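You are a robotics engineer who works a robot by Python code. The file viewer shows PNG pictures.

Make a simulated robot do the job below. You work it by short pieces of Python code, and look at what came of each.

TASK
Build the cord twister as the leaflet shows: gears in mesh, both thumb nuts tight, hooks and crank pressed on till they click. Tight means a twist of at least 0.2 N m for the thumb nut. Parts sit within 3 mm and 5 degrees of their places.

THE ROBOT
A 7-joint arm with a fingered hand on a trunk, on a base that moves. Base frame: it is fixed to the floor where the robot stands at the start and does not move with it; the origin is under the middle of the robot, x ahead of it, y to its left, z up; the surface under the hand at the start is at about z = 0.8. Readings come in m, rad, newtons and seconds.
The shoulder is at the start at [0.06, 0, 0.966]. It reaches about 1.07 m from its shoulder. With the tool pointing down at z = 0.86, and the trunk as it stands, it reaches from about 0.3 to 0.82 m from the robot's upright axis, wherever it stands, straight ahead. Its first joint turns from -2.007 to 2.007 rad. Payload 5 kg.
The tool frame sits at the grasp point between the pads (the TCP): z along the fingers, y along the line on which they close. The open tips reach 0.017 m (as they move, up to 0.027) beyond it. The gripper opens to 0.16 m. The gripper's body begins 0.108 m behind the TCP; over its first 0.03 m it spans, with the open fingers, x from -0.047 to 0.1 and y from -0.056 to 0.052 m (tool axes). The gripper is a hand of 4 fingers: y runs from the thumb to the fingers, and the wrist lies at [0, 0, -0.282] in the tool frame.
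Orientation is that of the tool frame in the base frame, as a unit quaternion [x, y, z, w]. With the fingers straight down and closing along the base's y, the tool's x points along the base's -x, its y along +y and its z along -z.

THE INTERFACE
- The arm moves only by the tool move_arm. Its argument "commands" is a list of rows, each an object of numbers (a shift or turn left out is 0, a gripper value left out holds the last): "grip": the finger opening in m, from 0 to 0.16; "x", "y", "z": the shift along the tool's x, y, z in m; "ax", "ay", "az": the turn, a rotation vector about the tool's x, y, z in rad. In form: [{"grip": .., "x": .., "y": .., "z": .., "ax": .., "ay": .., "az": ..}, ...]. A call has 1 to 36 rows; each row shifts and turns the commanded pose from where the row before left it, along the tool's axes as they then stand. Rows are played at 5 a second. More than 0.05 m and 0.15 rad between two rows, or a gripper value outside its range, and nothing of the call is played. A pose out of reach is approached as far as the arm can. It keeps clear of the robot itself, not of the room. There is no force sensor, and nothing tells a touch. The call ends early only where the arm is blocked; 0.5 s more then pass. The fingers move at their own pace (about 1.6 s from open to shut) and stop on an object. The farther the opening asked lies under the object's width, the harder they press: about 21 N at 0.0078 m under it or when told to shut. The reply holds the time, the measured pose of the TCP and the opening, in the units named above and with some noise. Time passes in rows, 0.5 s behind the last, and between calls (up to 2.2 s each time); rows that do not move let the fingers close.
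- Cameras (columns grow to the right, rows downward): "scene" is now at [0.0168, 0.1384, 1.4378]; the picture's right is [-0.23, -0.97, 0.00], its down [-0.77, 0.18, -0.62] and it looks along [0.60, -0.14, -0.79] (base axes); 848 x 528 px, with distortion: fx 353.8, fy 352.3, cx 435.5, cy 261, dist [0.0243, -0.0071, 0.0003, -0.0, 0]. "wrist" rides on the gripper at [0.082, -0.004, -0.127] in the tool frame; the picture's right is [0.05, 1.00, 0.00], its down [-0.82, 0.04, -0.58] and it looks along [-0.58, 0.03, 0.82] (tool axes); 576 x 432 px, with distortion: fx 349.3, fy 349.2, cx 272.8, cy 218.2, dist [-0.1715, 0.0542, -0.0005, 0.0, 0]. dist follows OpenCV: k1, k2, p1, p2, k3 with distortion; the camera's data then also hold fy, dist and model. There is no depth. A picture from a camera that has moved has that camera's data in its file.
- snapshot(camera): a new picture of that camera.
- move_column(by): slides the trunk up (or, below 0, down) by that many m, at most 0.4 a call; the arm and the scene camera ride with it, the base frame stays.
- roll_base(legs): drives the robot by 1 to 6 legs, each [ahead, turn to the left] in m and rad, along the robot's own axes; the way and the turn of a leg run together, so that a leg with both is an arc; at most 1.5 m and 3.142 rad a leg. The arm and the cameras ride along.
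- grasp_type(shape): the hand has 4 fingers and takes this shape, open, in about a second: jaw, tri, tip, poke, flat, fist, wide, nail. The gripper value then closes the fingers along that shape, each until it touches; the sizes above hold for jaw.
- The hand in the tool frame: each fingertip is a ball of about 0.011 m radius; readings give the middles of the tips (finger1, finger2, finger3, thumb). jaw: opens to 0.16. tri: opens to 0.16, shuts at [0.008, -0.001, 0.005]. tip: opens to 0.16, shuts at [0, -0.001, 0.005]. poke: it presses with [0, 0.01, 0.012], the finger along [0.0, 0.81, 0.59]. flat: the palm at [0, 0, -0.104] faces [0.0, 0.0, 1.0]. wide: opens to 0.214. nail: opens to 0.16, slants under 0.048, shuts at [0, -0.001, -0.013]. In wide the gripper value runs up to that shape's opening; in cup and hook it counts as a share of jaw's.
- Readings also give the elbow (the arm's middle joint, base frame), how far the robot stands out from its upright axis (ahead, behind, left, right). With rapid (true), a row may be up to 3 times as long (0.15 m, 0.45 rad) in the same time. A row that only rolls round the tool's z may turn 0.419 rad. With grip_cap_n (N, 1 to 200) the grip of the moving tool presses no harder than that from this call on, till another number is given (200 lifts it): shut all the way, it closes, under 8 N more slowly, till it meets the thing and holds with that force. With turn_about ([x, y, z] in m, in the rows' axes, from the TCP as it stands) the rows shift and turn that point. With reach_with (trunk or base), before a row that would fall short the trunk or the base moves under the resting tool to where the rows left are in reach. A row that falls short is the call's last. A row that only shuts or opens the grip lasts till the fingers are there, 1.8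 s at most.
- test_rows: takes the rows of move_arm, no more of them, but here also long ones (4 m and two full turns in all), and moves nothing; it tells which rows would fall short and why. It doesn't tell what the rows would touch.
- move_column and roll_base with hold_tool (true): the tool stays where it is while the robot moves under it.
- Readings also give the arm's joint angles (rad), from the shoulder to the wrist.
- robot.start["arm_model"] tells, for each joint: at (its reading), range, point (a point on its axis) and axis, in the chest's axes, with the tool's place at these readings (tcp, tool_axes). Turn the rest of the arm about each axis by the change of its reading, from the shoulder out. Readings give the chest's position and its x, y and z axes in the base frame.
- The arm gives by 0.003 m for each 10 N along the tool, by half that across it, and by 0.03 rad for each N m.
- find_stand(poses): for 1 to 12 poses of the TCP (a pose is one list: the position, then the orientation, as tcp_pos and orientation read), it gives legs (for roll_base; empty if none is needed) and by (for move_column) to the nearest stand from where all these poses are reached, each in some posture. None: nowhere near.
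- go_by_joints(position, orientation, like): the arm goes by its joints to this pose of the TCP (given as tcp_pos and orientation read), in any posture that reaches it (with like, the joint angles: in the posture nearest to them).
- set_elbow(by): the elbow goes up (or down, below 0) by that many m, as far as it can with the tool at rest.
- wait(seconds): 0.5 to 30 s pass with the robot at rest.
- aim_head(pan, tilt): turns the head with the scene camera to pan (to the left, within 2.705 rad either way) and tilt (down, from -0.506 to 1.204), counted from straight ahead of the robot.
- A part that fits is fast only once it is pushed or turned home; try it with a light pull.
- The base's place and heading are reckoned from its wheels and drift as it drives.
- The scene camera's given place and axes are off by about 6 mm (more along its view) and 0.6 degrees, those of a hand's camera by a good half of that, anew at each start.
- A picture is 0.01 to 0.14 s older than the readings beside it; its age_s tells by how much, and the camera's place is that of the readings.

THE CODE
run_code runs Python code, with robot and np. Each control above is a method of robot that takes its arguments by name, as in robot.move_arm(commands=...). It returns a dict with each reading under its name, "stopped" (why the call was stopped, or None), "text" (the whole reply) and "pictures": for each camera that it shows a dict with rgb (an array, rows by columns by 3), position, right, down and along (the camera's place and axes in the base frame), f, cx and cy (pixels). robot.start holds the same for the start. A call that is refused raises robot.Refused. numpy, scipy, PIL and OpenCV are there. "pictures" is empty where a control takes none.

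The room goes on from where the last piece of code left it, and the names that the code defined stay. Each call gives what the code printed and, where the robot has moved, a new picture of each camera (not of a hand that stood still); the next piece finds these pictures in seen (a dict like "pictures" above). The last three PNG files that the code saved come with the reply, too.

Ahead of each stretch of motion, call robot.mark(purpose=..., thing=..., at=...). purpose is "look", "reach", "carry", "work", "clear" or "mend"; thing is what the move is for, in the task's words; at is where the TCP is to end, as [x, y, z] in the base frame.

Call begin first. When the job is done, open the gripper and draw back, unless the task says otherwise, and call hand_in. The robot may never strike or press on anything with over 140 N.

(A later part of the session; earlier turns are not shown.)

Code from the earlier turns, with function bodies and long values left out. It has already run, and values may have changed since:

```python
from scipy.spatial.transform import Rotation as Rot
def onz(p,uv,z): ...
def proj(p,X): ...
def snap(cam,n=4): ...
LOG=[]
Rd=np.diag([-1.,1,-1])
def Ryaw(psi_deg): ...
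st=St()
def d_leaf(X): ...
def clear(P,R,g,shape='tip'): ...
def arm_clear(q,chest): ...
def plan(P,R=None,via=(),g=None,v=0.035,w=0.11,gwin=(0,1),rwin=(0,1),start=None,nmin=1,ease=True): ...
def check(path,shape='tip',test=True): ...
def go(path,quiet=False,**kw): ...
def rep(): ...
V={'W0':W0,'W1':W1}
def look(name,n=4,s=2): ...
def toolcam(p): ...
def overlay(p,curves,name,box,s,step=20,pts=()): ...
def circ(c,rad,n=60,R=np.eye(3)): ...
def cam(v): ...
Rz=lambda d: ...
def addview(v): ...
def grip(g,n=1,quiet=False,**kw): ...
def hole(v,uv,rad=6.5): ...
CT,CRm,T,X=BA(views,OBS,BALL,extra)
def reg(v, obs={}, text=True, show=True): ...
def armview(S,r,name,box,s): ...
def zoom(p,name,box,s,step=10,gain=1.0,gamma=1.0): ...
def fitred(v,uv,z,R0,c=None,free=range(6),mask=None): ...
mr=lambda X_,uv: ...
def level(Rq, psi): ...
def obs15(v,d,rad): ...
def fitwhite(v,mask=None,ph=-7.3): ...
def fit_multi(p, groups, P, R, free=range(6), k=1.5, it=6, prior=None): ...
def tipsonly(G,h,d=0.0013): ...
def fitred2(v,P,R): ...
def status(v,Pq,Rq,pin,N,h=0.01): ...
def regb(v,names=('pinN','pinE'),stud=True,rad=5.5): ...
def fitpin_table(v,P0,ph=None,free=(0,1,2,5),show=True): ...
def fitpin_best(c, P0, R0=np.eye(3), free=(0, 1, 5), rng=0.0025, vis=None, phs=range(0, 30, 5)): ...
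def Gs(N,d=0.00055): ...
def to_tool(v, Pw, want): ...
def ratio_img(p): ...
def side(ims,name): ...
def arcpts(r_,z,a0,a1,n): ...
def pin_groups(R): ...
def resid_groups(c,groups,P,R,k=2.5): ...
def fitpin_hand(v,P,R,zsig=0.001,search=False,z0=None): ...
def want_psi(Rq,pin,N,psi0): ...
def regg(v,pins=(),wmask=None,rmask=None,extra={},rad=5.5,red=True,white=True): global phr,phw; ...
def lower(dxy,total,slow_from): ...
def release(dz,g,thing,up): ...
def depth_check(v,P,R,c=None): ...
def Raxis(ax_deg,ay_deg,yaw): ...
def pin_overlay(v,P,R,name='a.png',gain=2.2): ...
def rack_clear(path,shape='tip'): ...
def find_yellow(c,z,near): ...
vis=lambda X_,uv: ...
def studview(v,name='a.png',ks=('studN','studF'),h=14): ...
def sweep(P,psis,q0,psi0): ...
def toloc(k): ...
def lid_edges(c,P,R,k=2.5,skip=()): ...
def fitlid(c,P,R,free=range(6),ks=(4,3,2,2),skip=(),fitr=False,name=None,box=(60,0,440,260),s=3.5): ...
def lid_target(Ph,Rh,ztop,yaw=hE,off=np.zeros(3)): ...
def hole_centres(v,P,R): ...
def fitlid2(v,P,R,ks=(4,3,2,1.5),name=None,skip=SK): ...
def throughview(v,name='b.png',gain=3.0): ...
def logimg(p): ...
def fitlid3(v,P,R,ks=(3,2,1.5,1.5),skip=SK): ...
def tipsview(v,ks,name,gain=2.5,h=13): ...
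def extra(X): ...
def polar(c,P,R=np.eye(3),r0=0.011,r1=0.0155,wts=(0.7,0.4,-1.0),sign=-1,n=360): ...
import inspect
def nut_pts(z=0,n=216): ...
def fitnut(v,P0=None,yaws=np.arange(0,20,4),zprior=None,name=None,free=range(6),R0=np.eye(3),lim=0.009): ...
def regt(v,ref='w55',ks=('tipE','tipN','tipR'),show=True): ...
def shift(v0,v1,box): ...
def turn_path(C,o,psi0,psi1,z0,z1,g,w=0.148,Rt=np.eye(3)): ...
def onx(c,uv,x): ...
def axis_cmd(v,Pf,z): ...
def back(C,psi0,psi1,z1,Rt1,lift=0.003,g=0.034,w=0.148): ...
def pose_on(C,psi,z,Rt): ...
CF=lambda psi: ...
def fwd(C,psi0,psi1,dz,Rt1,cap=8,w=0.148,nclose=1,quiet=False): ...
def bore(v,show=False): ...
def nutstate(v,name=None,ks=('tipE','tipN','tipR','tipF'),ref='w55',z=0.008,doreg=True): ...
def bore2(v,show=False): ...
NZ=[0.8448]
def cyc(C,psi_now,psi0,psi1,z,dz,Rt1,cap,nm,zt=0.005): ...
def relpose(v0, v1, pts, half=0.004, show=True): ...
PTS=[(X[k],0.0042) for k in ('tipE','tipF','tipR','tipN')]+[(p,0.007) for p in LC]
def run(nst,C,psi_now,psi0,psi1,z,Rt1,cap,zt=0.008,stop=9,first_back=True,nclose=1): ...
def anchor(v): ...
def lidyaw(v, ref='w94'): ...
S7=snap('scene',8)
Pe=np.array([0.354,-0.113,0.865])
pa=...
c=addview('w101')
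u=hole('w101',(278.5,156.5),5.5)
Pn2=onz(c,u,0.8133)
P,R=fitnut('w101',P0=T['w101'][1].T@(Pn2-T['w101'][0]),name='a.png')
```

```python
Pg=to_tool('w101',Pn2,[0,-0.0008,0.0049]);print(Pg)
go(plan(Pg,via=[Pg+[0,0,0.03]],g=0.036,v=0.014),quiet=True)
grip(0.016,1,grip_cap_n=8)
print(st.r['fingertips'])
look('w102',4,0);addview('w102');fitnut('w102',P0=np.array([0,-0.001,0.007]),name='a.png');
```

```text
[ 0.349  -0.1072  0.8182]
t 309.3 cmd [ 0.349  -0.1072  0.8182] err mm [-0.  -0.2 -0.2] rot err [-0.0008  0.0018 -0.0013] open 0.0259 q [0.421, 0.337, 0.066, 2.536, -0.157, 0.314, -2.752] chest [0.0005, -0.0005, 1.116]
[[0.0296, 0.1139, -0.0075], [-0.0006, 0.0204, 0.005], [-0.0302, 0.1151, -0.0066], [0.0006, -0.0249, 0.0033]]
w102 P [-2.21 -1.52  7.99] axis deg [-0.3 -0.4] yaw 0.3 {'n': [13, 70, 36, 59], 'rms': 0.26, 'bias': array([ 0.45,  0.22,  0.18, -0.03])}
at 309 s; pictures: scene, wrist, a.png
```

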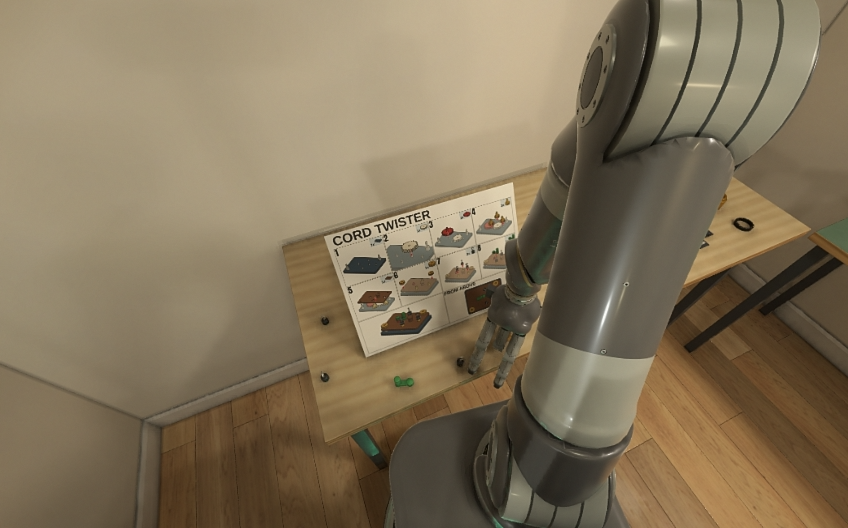

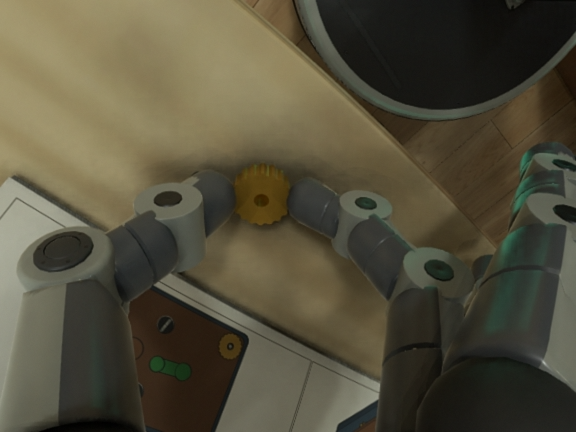

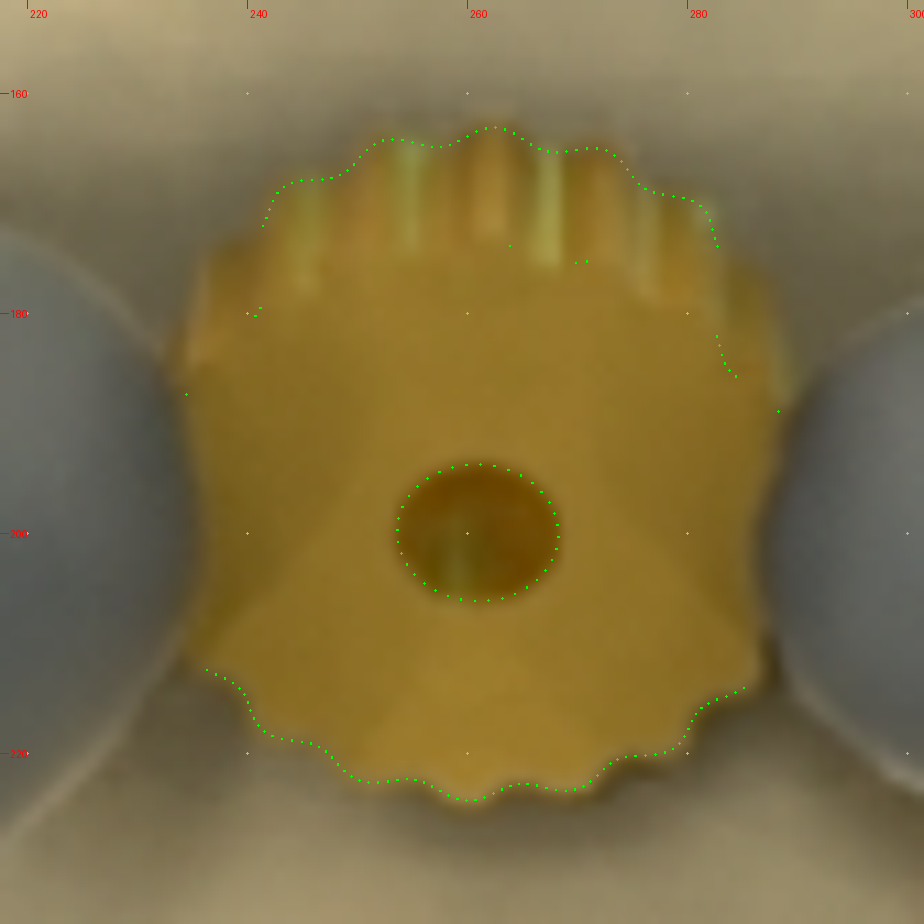

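```python
SN=X['studN']*[1,1,0]
Ph=SN+[0,0,0.886]
p1=plan(st.P+[0,0,0.02],v=0.01,ease=False)
p2=plan(Ph,Ryaw(85),via=[st.P+[0,0,0.17],(0.36,-0.03,1.17),(0.53,0.14,1.25),(0.655,0.245,1.17),Ph+[0.01,0.005,0.13]],rwin=(0.3,0.95),v=0.045,start=p1[-1])
check(p1+p2)
for p,r_,g in p2: print(np.round(p,3),np.round(clear(p,r_,g),3)[0],end=' | ')
print()
sw=[(SN+[0,0,0.848],Ryaw(ps),0.034) for ps in range(85,-96,-10)]
check(p2+sw,test=False)
print([(ps,round(clear(SN+[0,0,0.848],Ryaw(ps),0.034)[0],3)) for ps in range(85,-96,-10)])
```

```text
rows 28 min clear leaf,wall,arm,-ikerr [-0.0138  0.1248  0.0792 -0.    ] q end [-0.05  0.75  0.49  1.56 -0.71  1.09 -2.67] q7 range [-2.92 -2.67]
every row is in reach
fingertips at the last pose, as now bent (base frame): [[0.504, 0.212, 0.892], [0.601, 0.233, 0.88], [0.509, 0.272, 0.892], [0.646, 0.229, 0.882]]
[ 0.349 -0.107  0.852] 0.056 | [ 0.349 -0.106  0.871] 0.065 | [ 0.35  -0.103  0.894] 0.076 | [ 0.352 -0.098  0.921] 0.087 | [ 0.356 -0.09   0.95 ] 0.098 | [ 0.362 -0.079  0.981] 0.108 | [ 0.37  -0.064  1.013] 0.116 | [ 0.382 -0.046  1.045] 0.119 | [ 0.398 -0.024  1.075] 0.119 | [0.418 0.002 1.102] 0.112 | [0.441 0.03  1.125] 0.1 | [0.467 0.06  1.142] 0.085 | [0.496 0.092 1.152] 0.073 | [0.525 0.124 1.154] 0.066 | [0.554 0.154 1.146] 0.058 | [0.581 0.181 1.127] 0.046 | [0.601 0.203 1.1  ] 0.042 | [0.615 0.218 1.067] 0.03 | [0.623 0.226 1.033] 0.003 | [0.626 0.231 1.   ] -0.014 | [0.626 0.233 0.969] 0.002 | [0.625 0.233 0.942] 0.015 | [0.624 0.233 0.919] 0.025 | [0.622 0.232 0.9  ] 0.034 | [0.621 0.232 0.886] 0.04 | 
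rows 44 min clear leaf,wall,arm,-ikerr [-0.0138  0.0486  0.0515 -0.    ] q end [-0.54  0.77 -0.21  1.57 -0.05  0.96  0.08] q7 range [-2.92  0.08]
[(85, np.float64(0.041)), (75, np.float64(0.041)), (65, np.float64(0.041)), (55, np.float64(0.041)), (45, np.float64(0.041)), (35, np.float64(0.038)), (25, np.float64(0.033)), (15, np.float64(0.03)), (5, np.float64(0.029)), (-5, np.float64(0.03)), (-15, np.float64(0.033)), (-25, np.float64(0.041)), (-35, np.float64(0.041)), (-45, np.float64(0.041)), (-55, np.float64(0.041)), (-65, np.float64(0.041)), (-75, np.float64(0.041)), (-85, np.float64(0.041)), (-95, np.float64(0.041))]
at 309 s; pictures: scene, wrist
```

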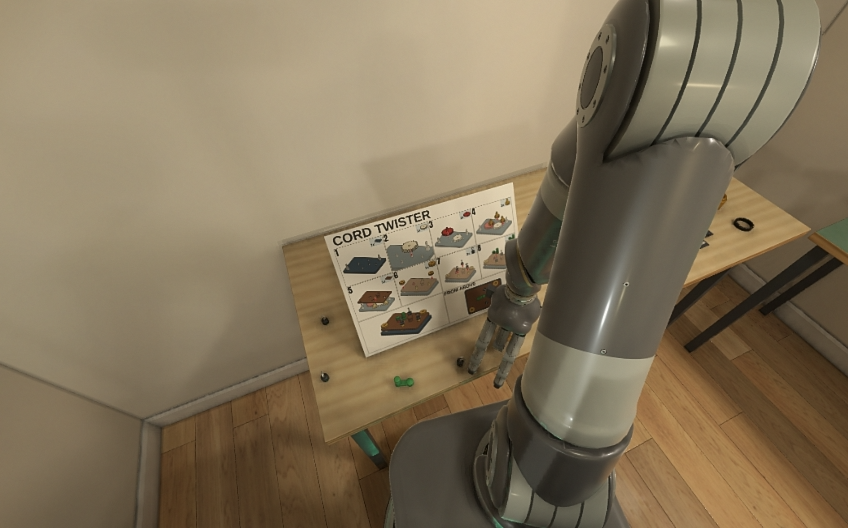

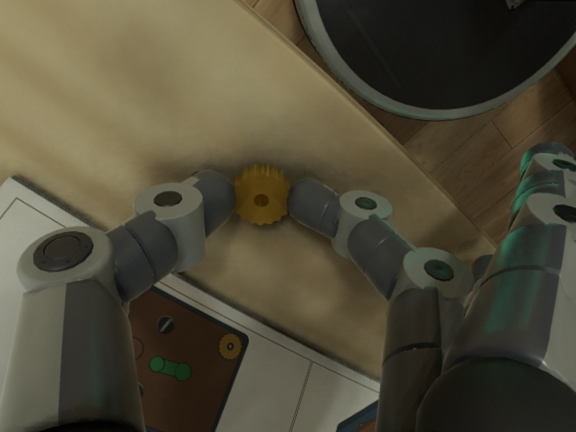

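```python
print('gusset tip',onz(cam('w72'),(149,348),0.803),onz(cam('w62'),(521,135),0.803),onz(cam('w55'),(529,42),0.803))
p2=plan(Ph,Ryaw(84),via=[st.P+[0,0,0.17],(0.35,-0.04,1.17),(0.52,0.12,1.27),(0.78,0.27,1.22),(0.72,0.26,0.96),Ph+[0.015,0.003,0.035]],rwin=(0.45,1.0),v=0.045,start=p1[-1])
check(p1+p2)
for p,r_,g in p2: print(np.round(p,3),np.round(clear(p,r_,g),3)[0],end=' | ')
```

```text
gusset tip [0.5646 0.1668 0.803 ] [0.5664 0.1636 0.803 ] [0.5667 0.1636 0.803 ]
rows 29 min clear leaf,wall,arm,-ikerr [ 0.0021  0.0759  0.0792 -0.    ] q end [-0.02  0.77  0.54  1.56 -0.75  1.1  -2.63] q7 range [-2.93 -2.63]
every row is in reach
fingertips at the last pose, as now bent (base frame): [[0.504, 0.214, 0.892], [0.601, 0.234, 0.88], [0.51, 0.273, 0.892], [0.646, 0.229, 0.882]]
[ 0.349 -0.107  0.853] 0.056 | [ 0.349 -0.106  0.872] 0.065 | [ 0.35  -0.103  0.895] 0.077 | [ 0.352 -0.098  0.922] 0.088 | [ 0.355 -0.091  0.951] 0.1 | [ 0.361 -0.081  0.983] 0.11 | [ 0.37  -0.067  1.015] 0.117 | [ 0.384 -0.049  1.047] 0.12 | [ 0.402 -0.028  1.078] 0.117 | [ 0.424 -0.004  1.104] 0.109 | [0.451 0.023 1.127] 0.095 | [0.48  0.051 1.144] 0.079 | [0.513 0.081 1.154] 0.07 | [0.546 0.11  1.157] 0.07 | [0.579 0.139 1.152] 0.068 | [0.611 0.167 1.139] 0.072 | [0.638 0.191 1.118] 0.053 | [0.659 0.211 1.089] 0.022 | [0.672 0.226 1.056] 0.002 | [0.676 0.235 1.02 ] 0.02 | [0.672 0.24  0.987] 0.034 | [0.664 0.24  0.958] 0.041 | [0.652 0.239 0.933] 0.043 | [0.64  0.236 0.913] 0.042 | [0.629 0.233 0.898] 0.04 | [0.621 0.232 0.886] 0.04 |
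at 309 s; pictures: scene, wrist
```

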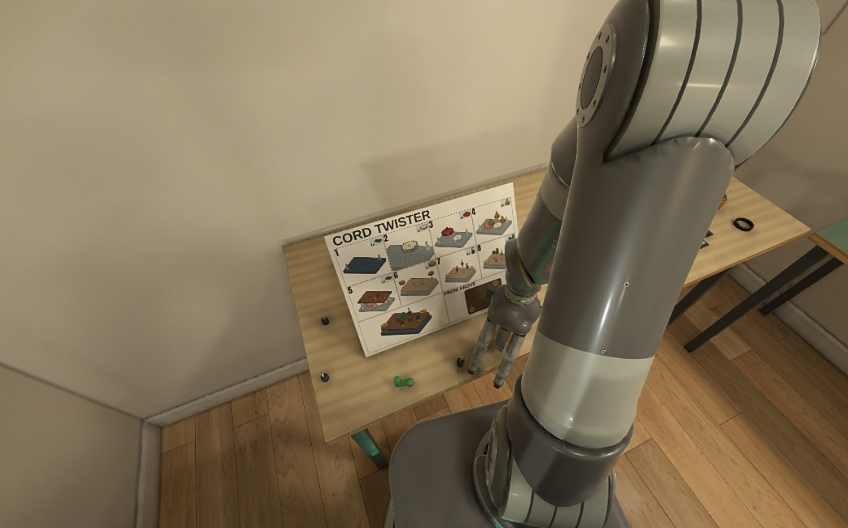

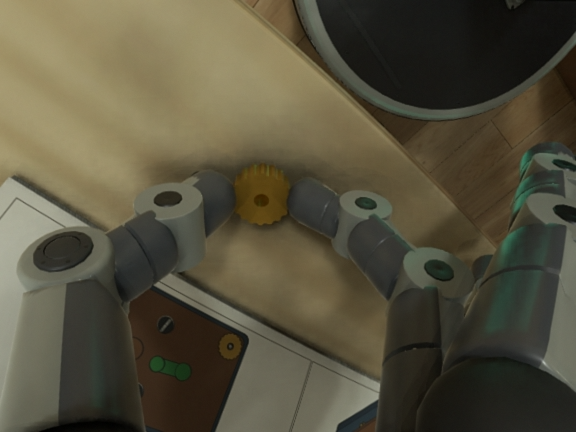

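```python
p2=plan(Ph,Ryaw(92),via=[st.P+[0,0,0.17],(0.35,-0.04,1.17),(0.51,0.13,1.27),(0.75,0.32,1.21),(0.69,0.28,0.96),Ph+[0.012,0.006,0.035]],rwin=(0.70,1.0),v=0.045,w=0.145,start=p1[-1])
check(p1+p2)
cl=[clear(*p)[0] for p in p2];print(np.round(cl,3))
if min(cl)>0.03:
    robot.mark(purpose='carry',thing='thumb nut',at=[0.6212,0.2315,0.86])
    go(p1,quiet=True);print(st.r['opening'],st.r['fingertips'])
    if 0.018<st.r['opening']<0.03:
        go(p2);look('w103',6,2)
```

```text
rows 29 min clear leaf,wall,arm,-ikerr [ 0.0176  0.0899  0.0792 -0.    ] q end [ 0.02  0.78  0.6   1.56 -0.81  1.12 -2.74] q7 range [-2.92 -2.36]
every row is in reach
fingertips at the last pose, as now bent (base frame): [[0.507, 0.198, 0.892], [0.601, 0.231, 0.88], [0.505, 0.257, 0.892], [0.646, 0.232, 0.882]]
[0.056 0.065 0.076 0.088 0.1   0.11  0.117 0.121 0.12  0.113 0.101 0.084 0.073 0.067 0.064 0.063 0.061 0.039 0.022 0.018 0.027 0.032 0.037 0.039 0.039 0.041]
at 309 s; pictures: scene, wrist
```

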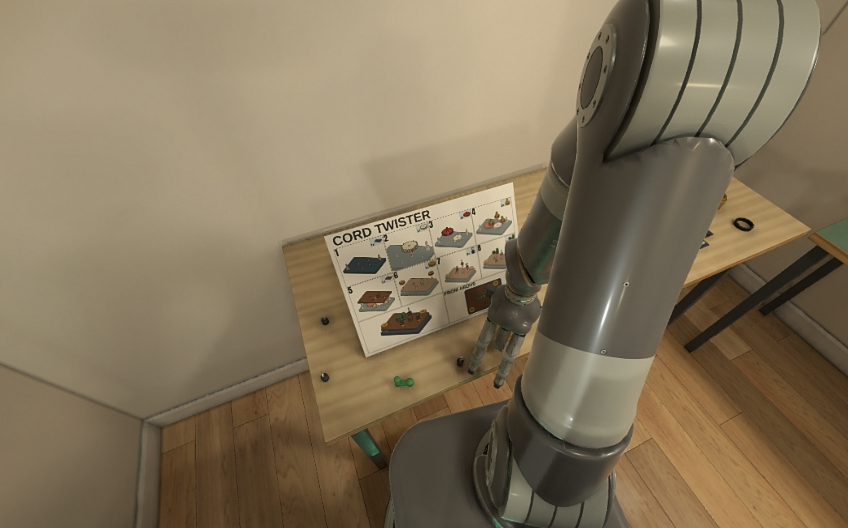

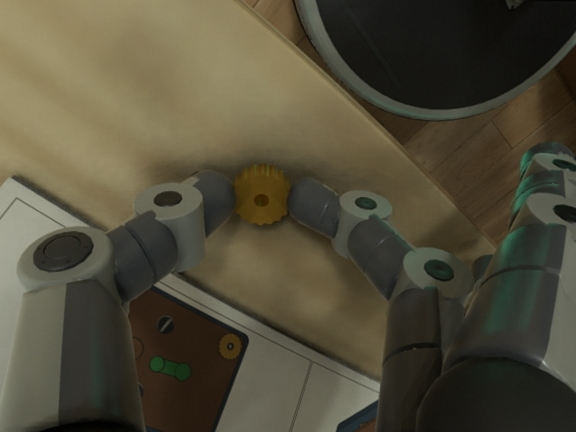

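```python
p2=plan(Ph,Ryaw(92),via=[st.P+[0,0,0.17],(0.35,-0.04,1.17),(0.51,0.13,1.28),(0.78,0.35,1.22),(0.72,0.30,0.96),Ph+[0.012,0.006,0.035]],rwin=(0.72,1.0),v=0.045,w=0.145,start=p1[-1])
check(p1+p2)
cl=[clear(*p)[0] for p in p2];print(np.round(cl,3))
if min(cl)>0.03:
    robot.mark(purpose='carry',thing='thumb nut',at=[0.6212,0.2315,0.86])
    go(p1,quiet=True);print(st.r['opening'],st.r['fingertips'])
    if 0.018<st.r['opening']<0.03:
        go(p2);look('w103',6,2)
```

```text
rows 30 min clear leaf,wall,arm,-ikerr [ 0.0403  0.0721  0.0792 -0.    ] q end [ 0.03  0.79  0.61  1.56 -0.82  1.12 -2.73] q7 range [-2.92 -2.36]
every row is in reach
fingertips at the last pose, as now bent (base frame): [[0.507, 0.197, 0.892], [0.601, 0.231, 0.88], [0.505, 0.257, 0.892], [0.646, 0.232, 0.882]]
[0.056 0.065 0.076 0.088 0.099 0.109 0.117 0.121 0.12  0.114 0.102 0.087 0.076 0.072 0.072 0.073 0.077 0.065 0.052 0.044 0.041 0.044 0.044 0.043 0.042 0.04  0.041]
0.0262 [[0.0302, 0.0963, 0.0036], [-0.0006, 0.0204, 0.005], [-0.0291, 0.0956, 0.004], [0.0006, -0.0249, 0.0033]]
t 316.1 cmd [0.6212 0.2315 0.886 ] err mm [-0.7 -0.8 -2.2] rot err [-0.0014 -0.0014  0.0019] open 0.0257 q [0.028, 0.784, 0.604, 1.571, -0.819, 1.112, -2.731] chest [0.0006, -0.0004, 1.1158]
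at 316 s; pictures: scene, wrist, w103.png
```

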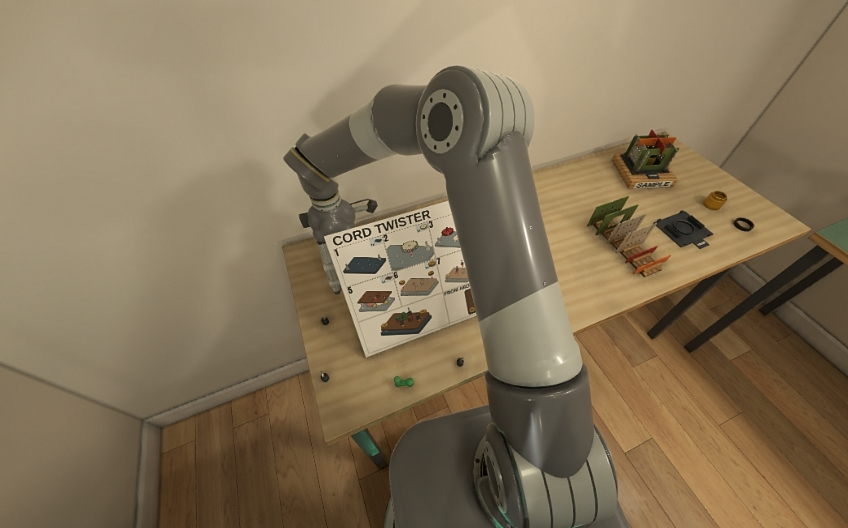

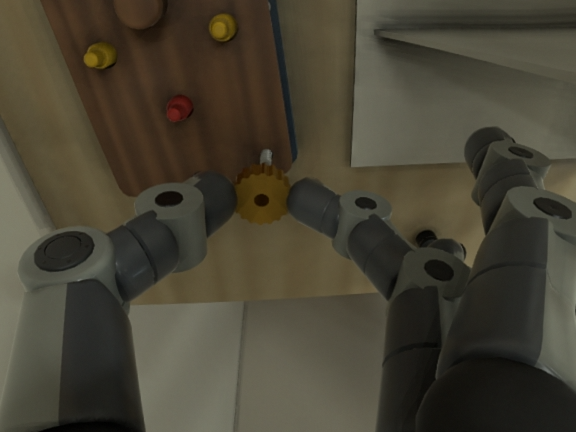

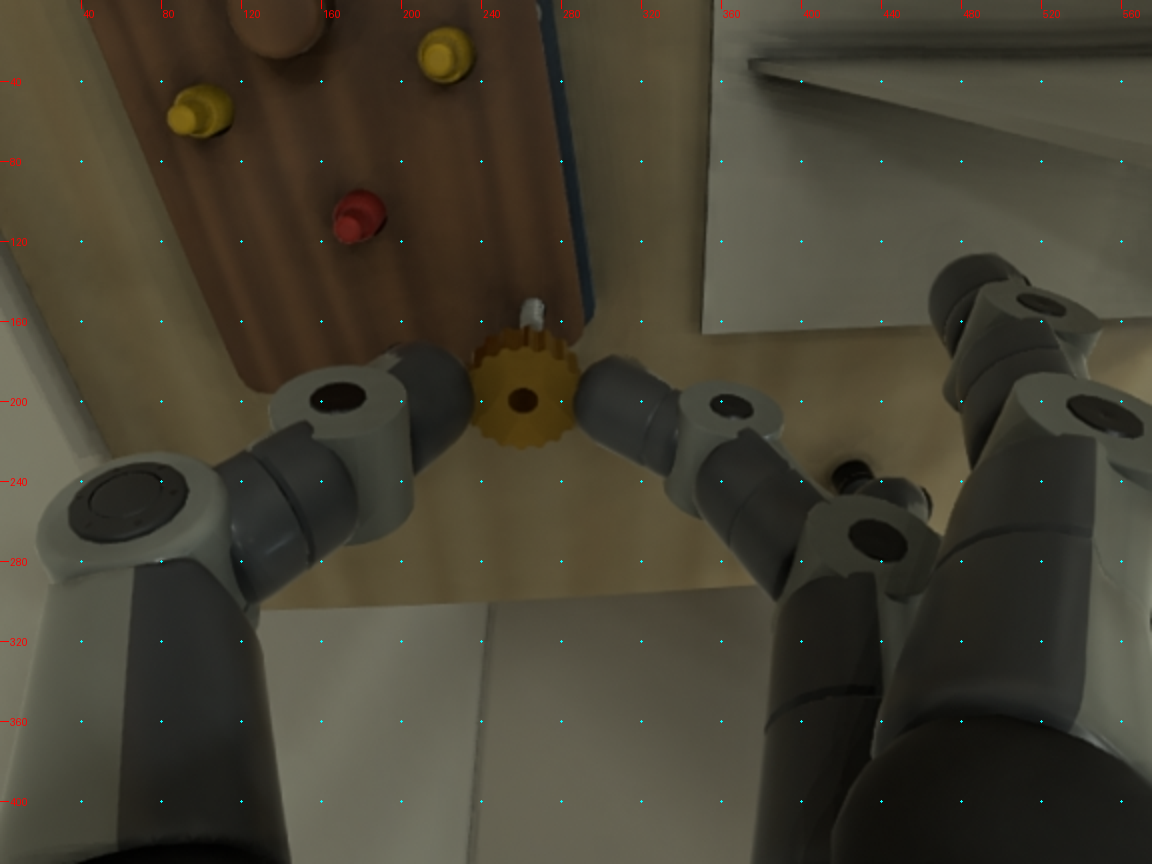

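```python
addview('w103');tipsview('w103',['tipF','tipN','tipR','studN'],'b.png',gain=2.2)
c=toolcam(V['w103']);u=hole('w103',(261,199.5));print(u,onz(c,u,0.005))
Pq,Rq=fitnut('w103',P0=onz(c,u,0.007),name='a.png')
print('hook h1',onz(cam('w103'),(426,238),0.806))
```

```text
tipF [87.2 59.1]
tipN [217.3  28. ]
tipR [171.8 114.4]
studN [264.3 164.1]
[261.0828 199.839 ] [-0.0002 -0.0014  0.005 ]
w103 P [-1.88 -1.45  7.56] axis deg [-0.2 -0.4] yaw 0.9 {'n': [76, 70, 36, 61], 'rms': 0.22, 'bias': array([ 0.25, -0.27,  0.05,  0.3 ])}
hook h1 [0.493  0.2997 0.806 ]
at 316 s; pictures: b.png, a.png
```

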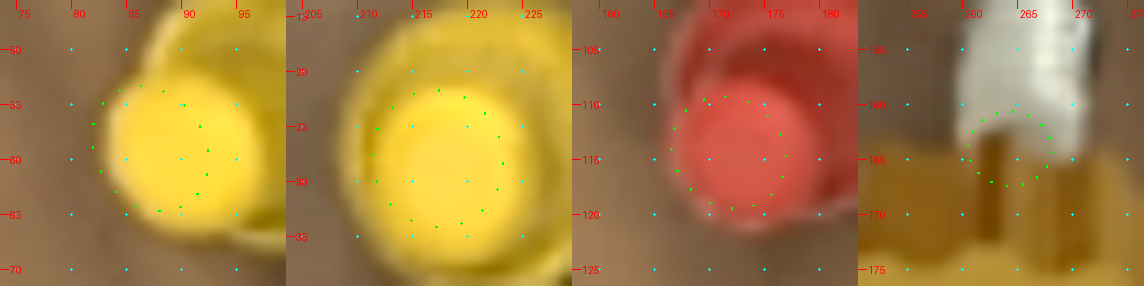

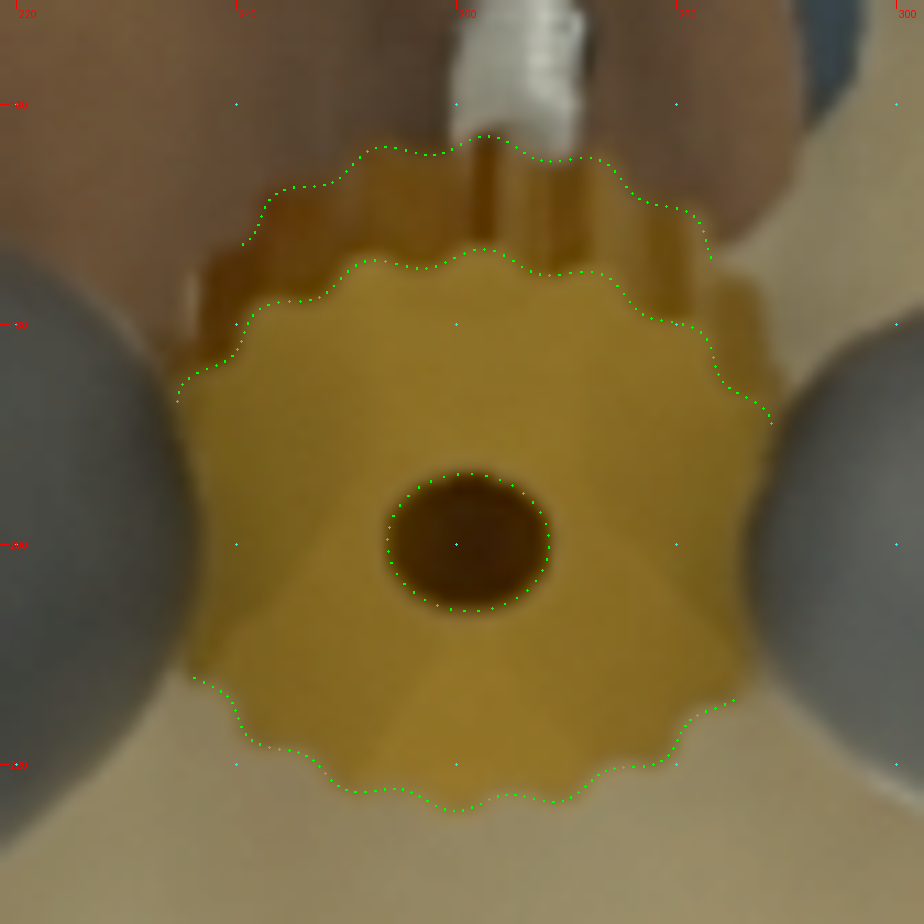

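```python
reg('w103',dict(tipF=(90.2,59.3),tipN=(218.7,29.2),tipR=(173.0,114.5)),text=False)
c=cam('w103');sx,sy,sz=X['studN']
q=dict(c);q['rgb']=(np.clip(c['rgb']/255*1.6,0,1)**0.8*255).astype(np.uint8)
overlay(q,[circ([sx,sy,0.828],0.003,40),circ([sx,sy,0.839],0.003,40)],'a.png',(250,140,282,172),28,5)
print(proj(c,X['studN']),proj(c,[sx,sy,0.828]))
```

```text
reg ['tipF', 'tipN', 'tipR'] shift mm [ 0.32 -0.59  1.6  -0.45 -0.76  0.91] res [-0.5  0.2  0.  -0.2  0.4 -0.1] pose-cmd [-0.51 -1.48 -0.48]
[264.9584 163.7901] [265.5402 152.5763]
at 316 s; pictures: a.png
```

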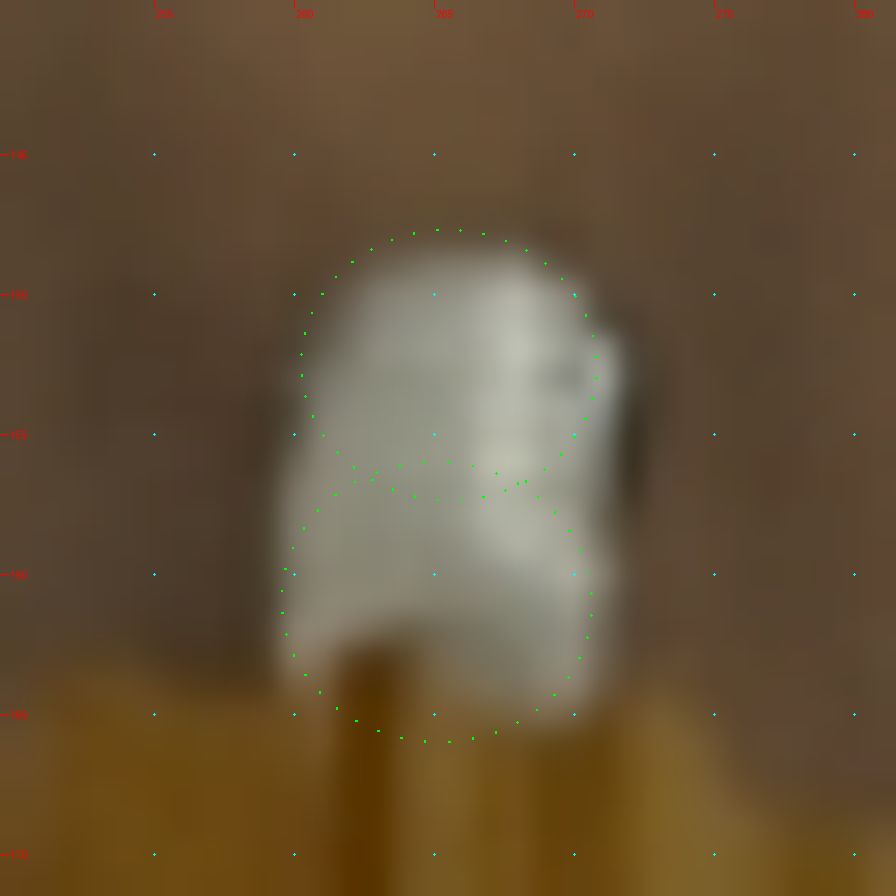

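```python
anchor('w103')
P_,R_=T['w103']
Sw=X['studN']+R_@np.array([-0.0001,0.00015,0])
Pc=to_tool('w103',Sw,[-0.0004,-0.0015,0.0193]);print(Pc,Pc-st.P)
zs=[0.879,0.873,0.868,0.864,0.862,0.8605,0.859,0.857]
go([(np.array([Pc[0],Pc[1],z]),st.R,st.g) for z in zs])
print(st.r['fingertips'])
look('w104',4,0);u=hole('w104',(261,199.5));print(u)
fitnut('w104',P0=Pq,name='a.png');addview('w104');relpose('w103','w104',PTS)
```

```text
re-anchored by [-0.51 -1.48 -0.48] rot [-0.0002 -0.0027  0.003 ]
[0.6195 0.2312 0.8616] [-0.0012  0.0011 -0.0239]
t 317.9 cmd [0.6195 0.2312 0.857 ] err mm [1.  1.2 0.1] rot err [-0.0014 -0.0014 -0.001 ] open 0.0256 q [0.012, 0.827, 0.586, 1.574, -0.829, 1.061, -2.695] chest [0.0007, -0.0003, 1.1158]
[[0.0303, 0.0952, 0.0041], [-0.0006, 0.0204, 0.005], [-0.0291, 0.0956, 0.004], [0.0001, -0.024, 0.003]]
[261.2489 199.8578]
w104 P [-1.53 -1.35  7.  ] axis deg [ 4.7 -0.3] yaw 0.9 {'n': [76, 70, 36, 69], 'rms': 0.18, 'bias': array([ 0.28, -0.1 ,  0.04,  0.26])}
w103 w104 4 moved mm [ -0.39   2.14 -27.73] cmd [ -1.18   1.12 -28.52] turn [-0.0007  0.0001 -0.002 ] res [ 0.   0.   0.4  0.3 -0.2 -0.1 -0.2 -0.1]
at 318 s; pictures: scene, wrist, a.png
```

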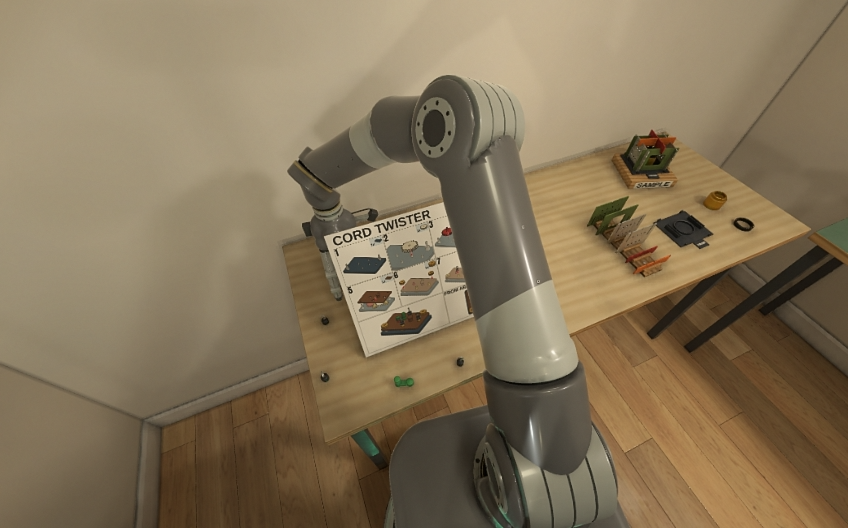

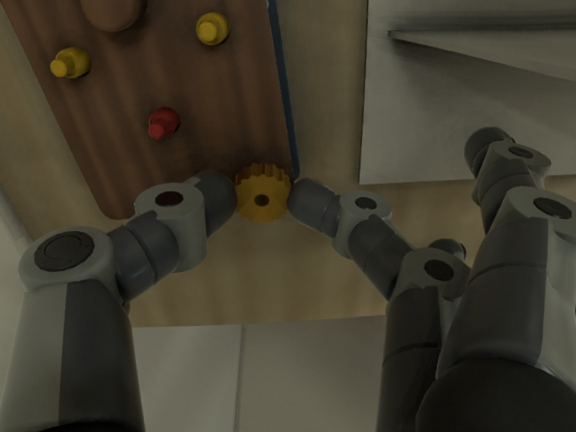

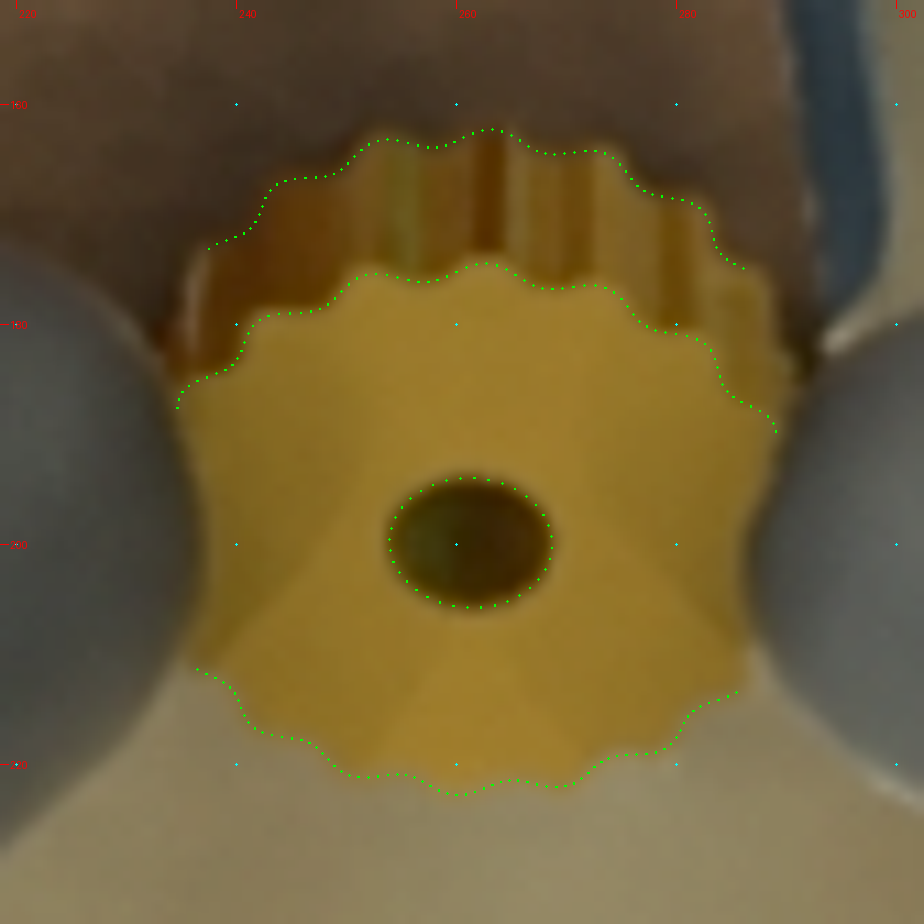

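```python
d=st.R@np.array([0.0012,0.0004,0])
go([(st.P+d+[0,0,-z],st.R,st.g) for z in (0.0003,0.002,0.004)])
look('w105',4,0);u=hole('w105',(261,199.5));print(u)
fitnut('w105',P0=Pq,name='a.png');addview('w105');relpose('w103','w105',PTS)
```

```text
t 318.8 cmd [0.6192 0.23   0.853 ] err mm [1.6 0.7 0.2] rot err [-0.0014 -0.0014 -0.001 ] open 0.0256 q [0.014, 0.831, 0.585, 1.578, -0.829, 1.052, -2.691] chest [0.0007, -0.0003, 1.1158]
[261.1654 199.8183]
w105 P [-1.92 -1.37  7.65] axis deg [-0.3 -0.3] yaw 0.8 {'n': [75, 70, 36, 61], 'rms': 0.21, 'bias': array([0.32, 0.04, 0.1 , 0.2 ])}
w103 w105 3 moved mm [ -0.6    0.88 -31.76] cmd [ -1.54  -0.09 -32.52] turn [-0.0015  0.0025 -0.0015] res [-0.  -0.2  0.4  0.1 -0.2  0. ]
at 319 s; pictures: scene, wrist, a.png
```

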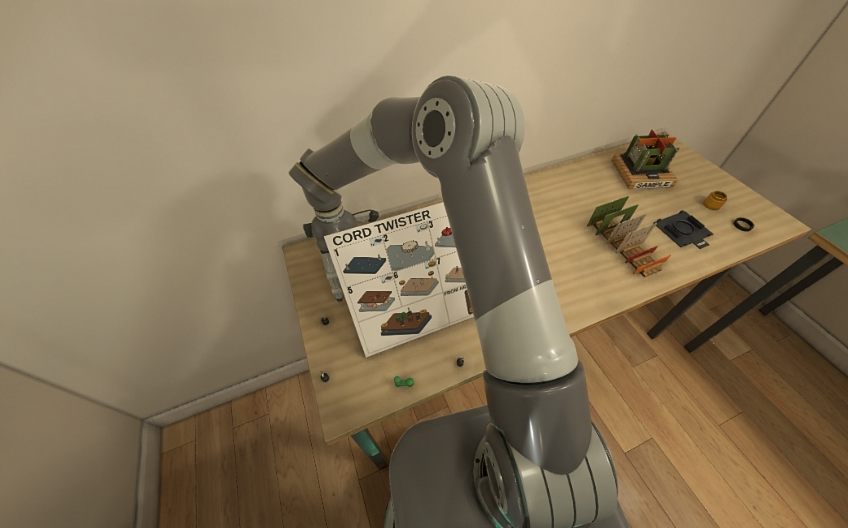

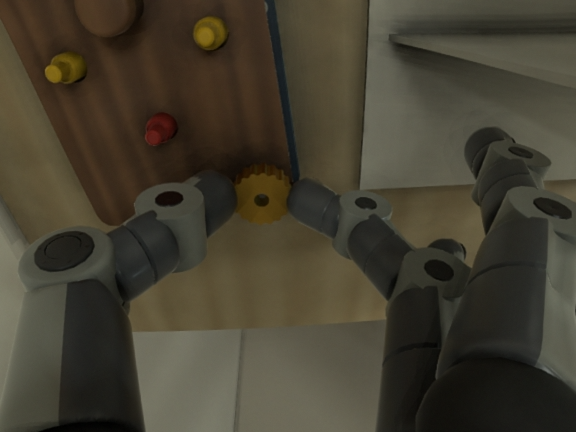

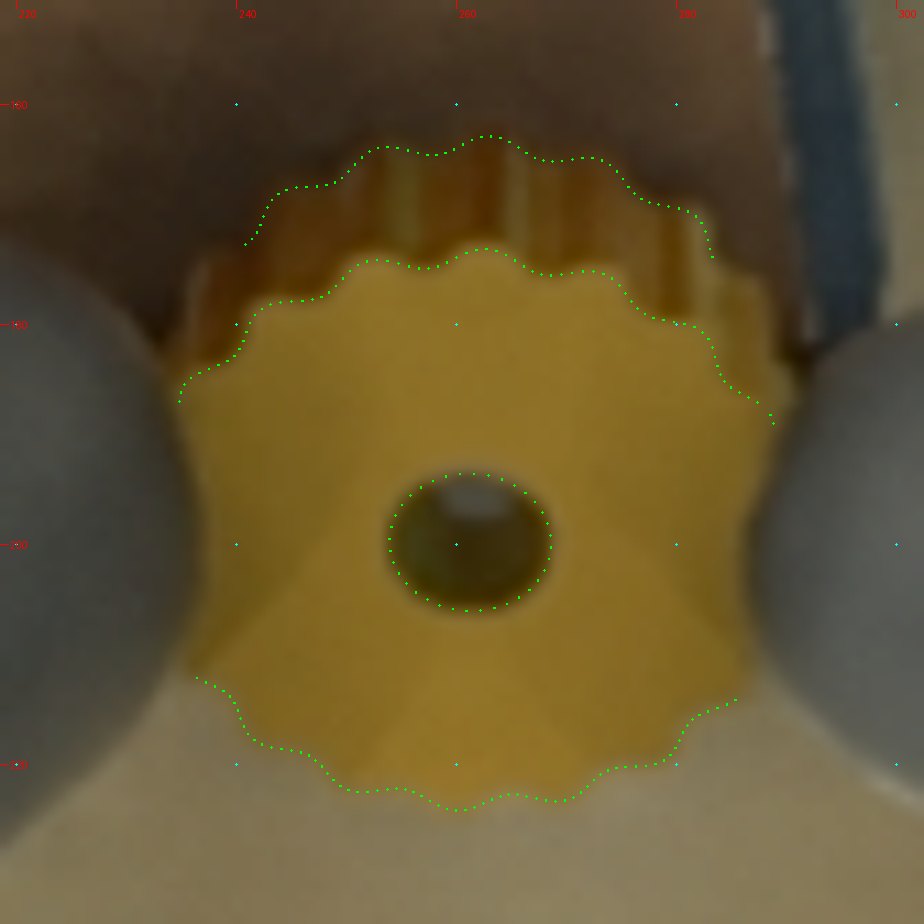

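```python
def psi_of(R): return np.degrees(np.arctan2(*((R@Rd.T)[[1,0],0])))
def roll(dpsi,about,g,pre=(),w=0.30,quiet=False,**kw):
    # turn about the tool's z through the point `about`; dpsi>0 is counter-clockwise from above; pre: rows played first
    tot=-np.radians(dpsi);n=1
    while True:
        t=np.arange(n+1)/n;s=0.55*t+0.45*(3*t*t-2*t**3)
        if np.abs(np.diff(s)*tot).max()<=w: break
        n+=1
    az=np.diff(np.round(s*tot,4));rows=list(pre)+[dict(az=float(a),grip=float(g)) for a in az]
    r=robot.move_arm(commands=rows,turn_about=[float(x) for x in about],**kw)
    P,R=st.P,st.R
    for row in rows:
        C=P+R@np.array(about)+R@np.array([row.get(k,0) for k in 'xyz']);R=R@Rot.from_euler('z',row.get('az',0)).as_matrix();P=C-R@np.array(about)
    st.P,st.R,st.g,st.r=P,R,g,r;LOG.append((st.P,st.R,{k:v for k,v in r.items() if k!='pictures'}))
    if r['stopped']: print('STOPPED',r['text'])
    if not quiet: rep()
    return r
robot.mark(purpose='work',thing='thumb nut',at=[0.6212,0.2315,0.849])
roll(-178,[-0.0004,-0.0014,0],0.016,pre=[dict(z=0.0014,grip=0.016),dict(z=0.0013,grip=0.016)],w=0.24)
look('w106',4,0);NZ[0]=0.845;nutstate('w106','a.png',z=0.006,doreg=False);print(bore2('w106'),bore('w106'))
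```

```text
t 322.8 cmd [0.6219 0.2309 0.8503] err mm [-0.7  1.3  0.8] rot err [-0.0042 -0.0016 -0.0076] open 0.0251 q [-0.433, 0.754, -0.056, 1.566, -0.209, 0.96, 0.044] chest [0.0004, -0.0003, 1.1158]
w106 P [-1.69 -1.36  6.96] axis deg [ 0.2 -0.3] yaw 19.0 {'n': [76, 70, 36, 62], 'rms': 0.2, 'bias': array([0.23, 0.24, 0.03, 0.18])}
  world top [621.32 230.62 844.52] cmd frame [620.68 229.13 843.34] lobe heading 14.6 tips [[0.0303, 0.0952, 0.0041], [-0.0006, 0.0204, 0.005], [-0.0291, 0.0956, 0.004], [-0.0006, -0.0252, 0.0042]]
(array([ 0.2 , -3.58]), 'tip below top mm', np.float64(2.93)) -0.4
at 323 s; pictures: scene, wrist, a.png
```

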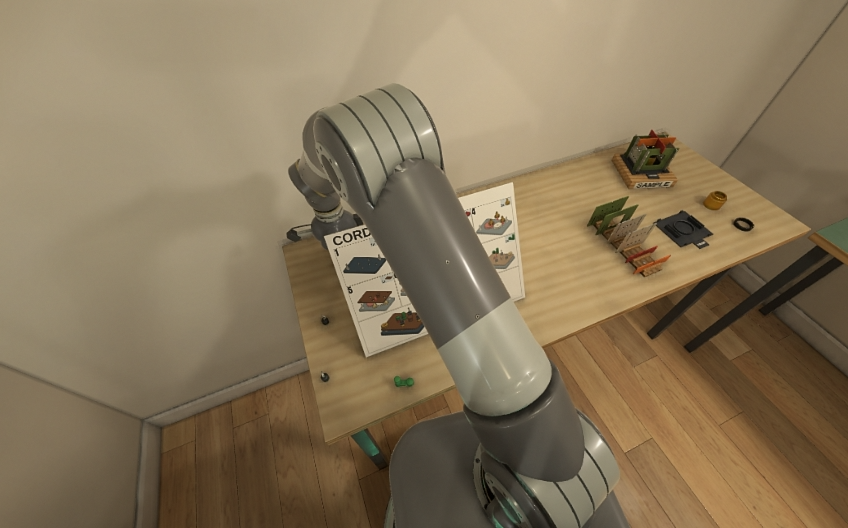

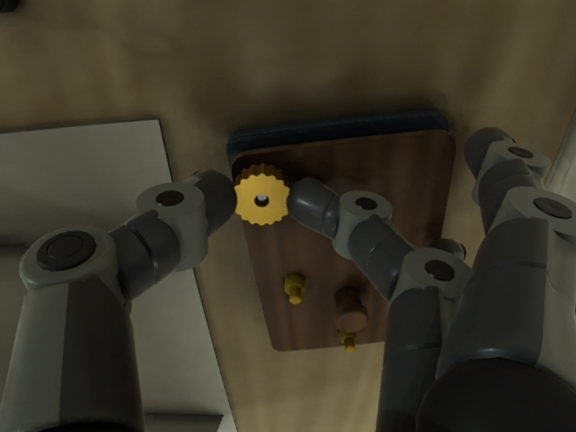

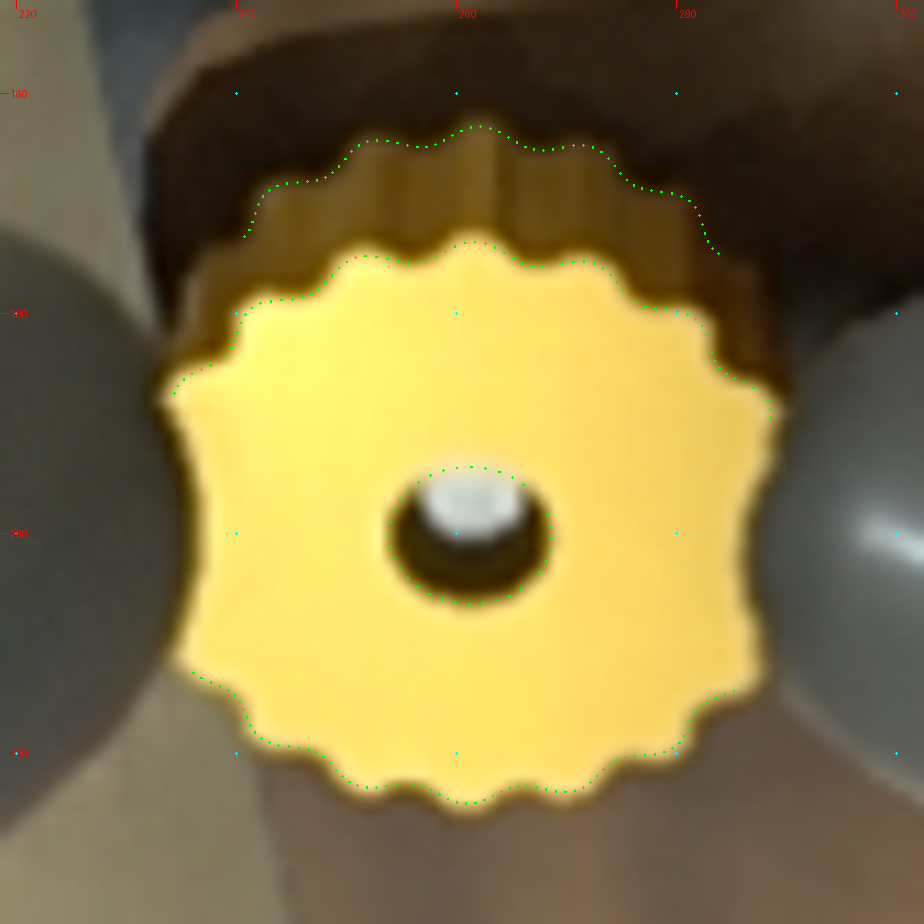

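```python
AB=[0,-0.0012,0];HD=[14.6];vn=[106]
def measure(dpsi,zt):
    vn[0]+=1;nm='w%d'%vn[0];look(nm,4,0)
    import io,contextlib
    try:
        with contextlib.redirect_stdout(io.StringIO()): P,R=nutstate(nm,'a.png',z=zt,doreg=False)
    except Exception as e:
        print(nm,'fit failed');rep();return None
    Rw=T[nm][1]@R;h=np.degrees(np.arctan2(Rw[1,0],Rw[0,0]))%20;slip=(h-HD[-1]-dpsi+3)%20-3;HD.append(h)
    r=st.r;dep=bore2(nm)[2];print(nm,'t',r['t'],'in hand',np.round(P*1e3,1),'heading',round(h,1),'slip mod 20',round(slip,1),'depth',dep,'cmd',np.round(st.P,4),'err',np.round((np.array(r['tcp_pos'])-st.P)*1e3,1),'rotz',round(Rot.from_matrix(Rot.from_quat(r['orientation']).as_matrix()@st.R.T).as_rotvec()[2],4))
    return dep,slip,P
for i,dz in enumerate((0.0022,0.0004,0.0003)):
    pre=[dict(grip=0.034)]+([dict(x=-0.0003,y=-0.0002,z=dz,grip=0.034)] if i==0 else [dict(z=dz,grip=0.034)])
    roll(178,AB,0.034,pre=pre,w=0.38,quiet=True,grip_cap_n=200)
    roll(-178,AB,0.016,pre=[dict(grip=0.016)],w=0.33,quiet=True,grip_cap_n=8)
    m=measure(-178,0.005)
    if m is None or m[1]>9: break
side([bore2('w%d'%k,1) for k in range(106,vn[0]+1)],'b.png')
```

```text
w107 t 329.9 in hand [-1.5 -0.9  4.6] heading 16.8 slip mod 20 0.2 depth 2.23 cmd [0.6217 0.2306 0.8481] err [-0.9  0.3  0.4] rotz 0.0009
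w108 t 337.1 in hand [-1.3 -0.8  4.5] heading 18.0 slip mod 20 -0.8 depth 1.92 cmd [0.6217 0.2306 0.8477] err [ 0.2  1.8 -0.4] rotz -0.0005
w109 fit failed
t 348.9 cmd [0.6217 0.2306 0.8474] err mm [ 0.1  4.4 -0.5] rot err [ 0.0071 -0.0012 -0.0033] open 0.0176 q [-0.401, 0.757, -0.01, 1.566, -0.23, 0.951, 0.059] chest [0.0005, 0.001, 1.1157]
at 349 s; pictures: scene, wrist, a.png, b.png
```

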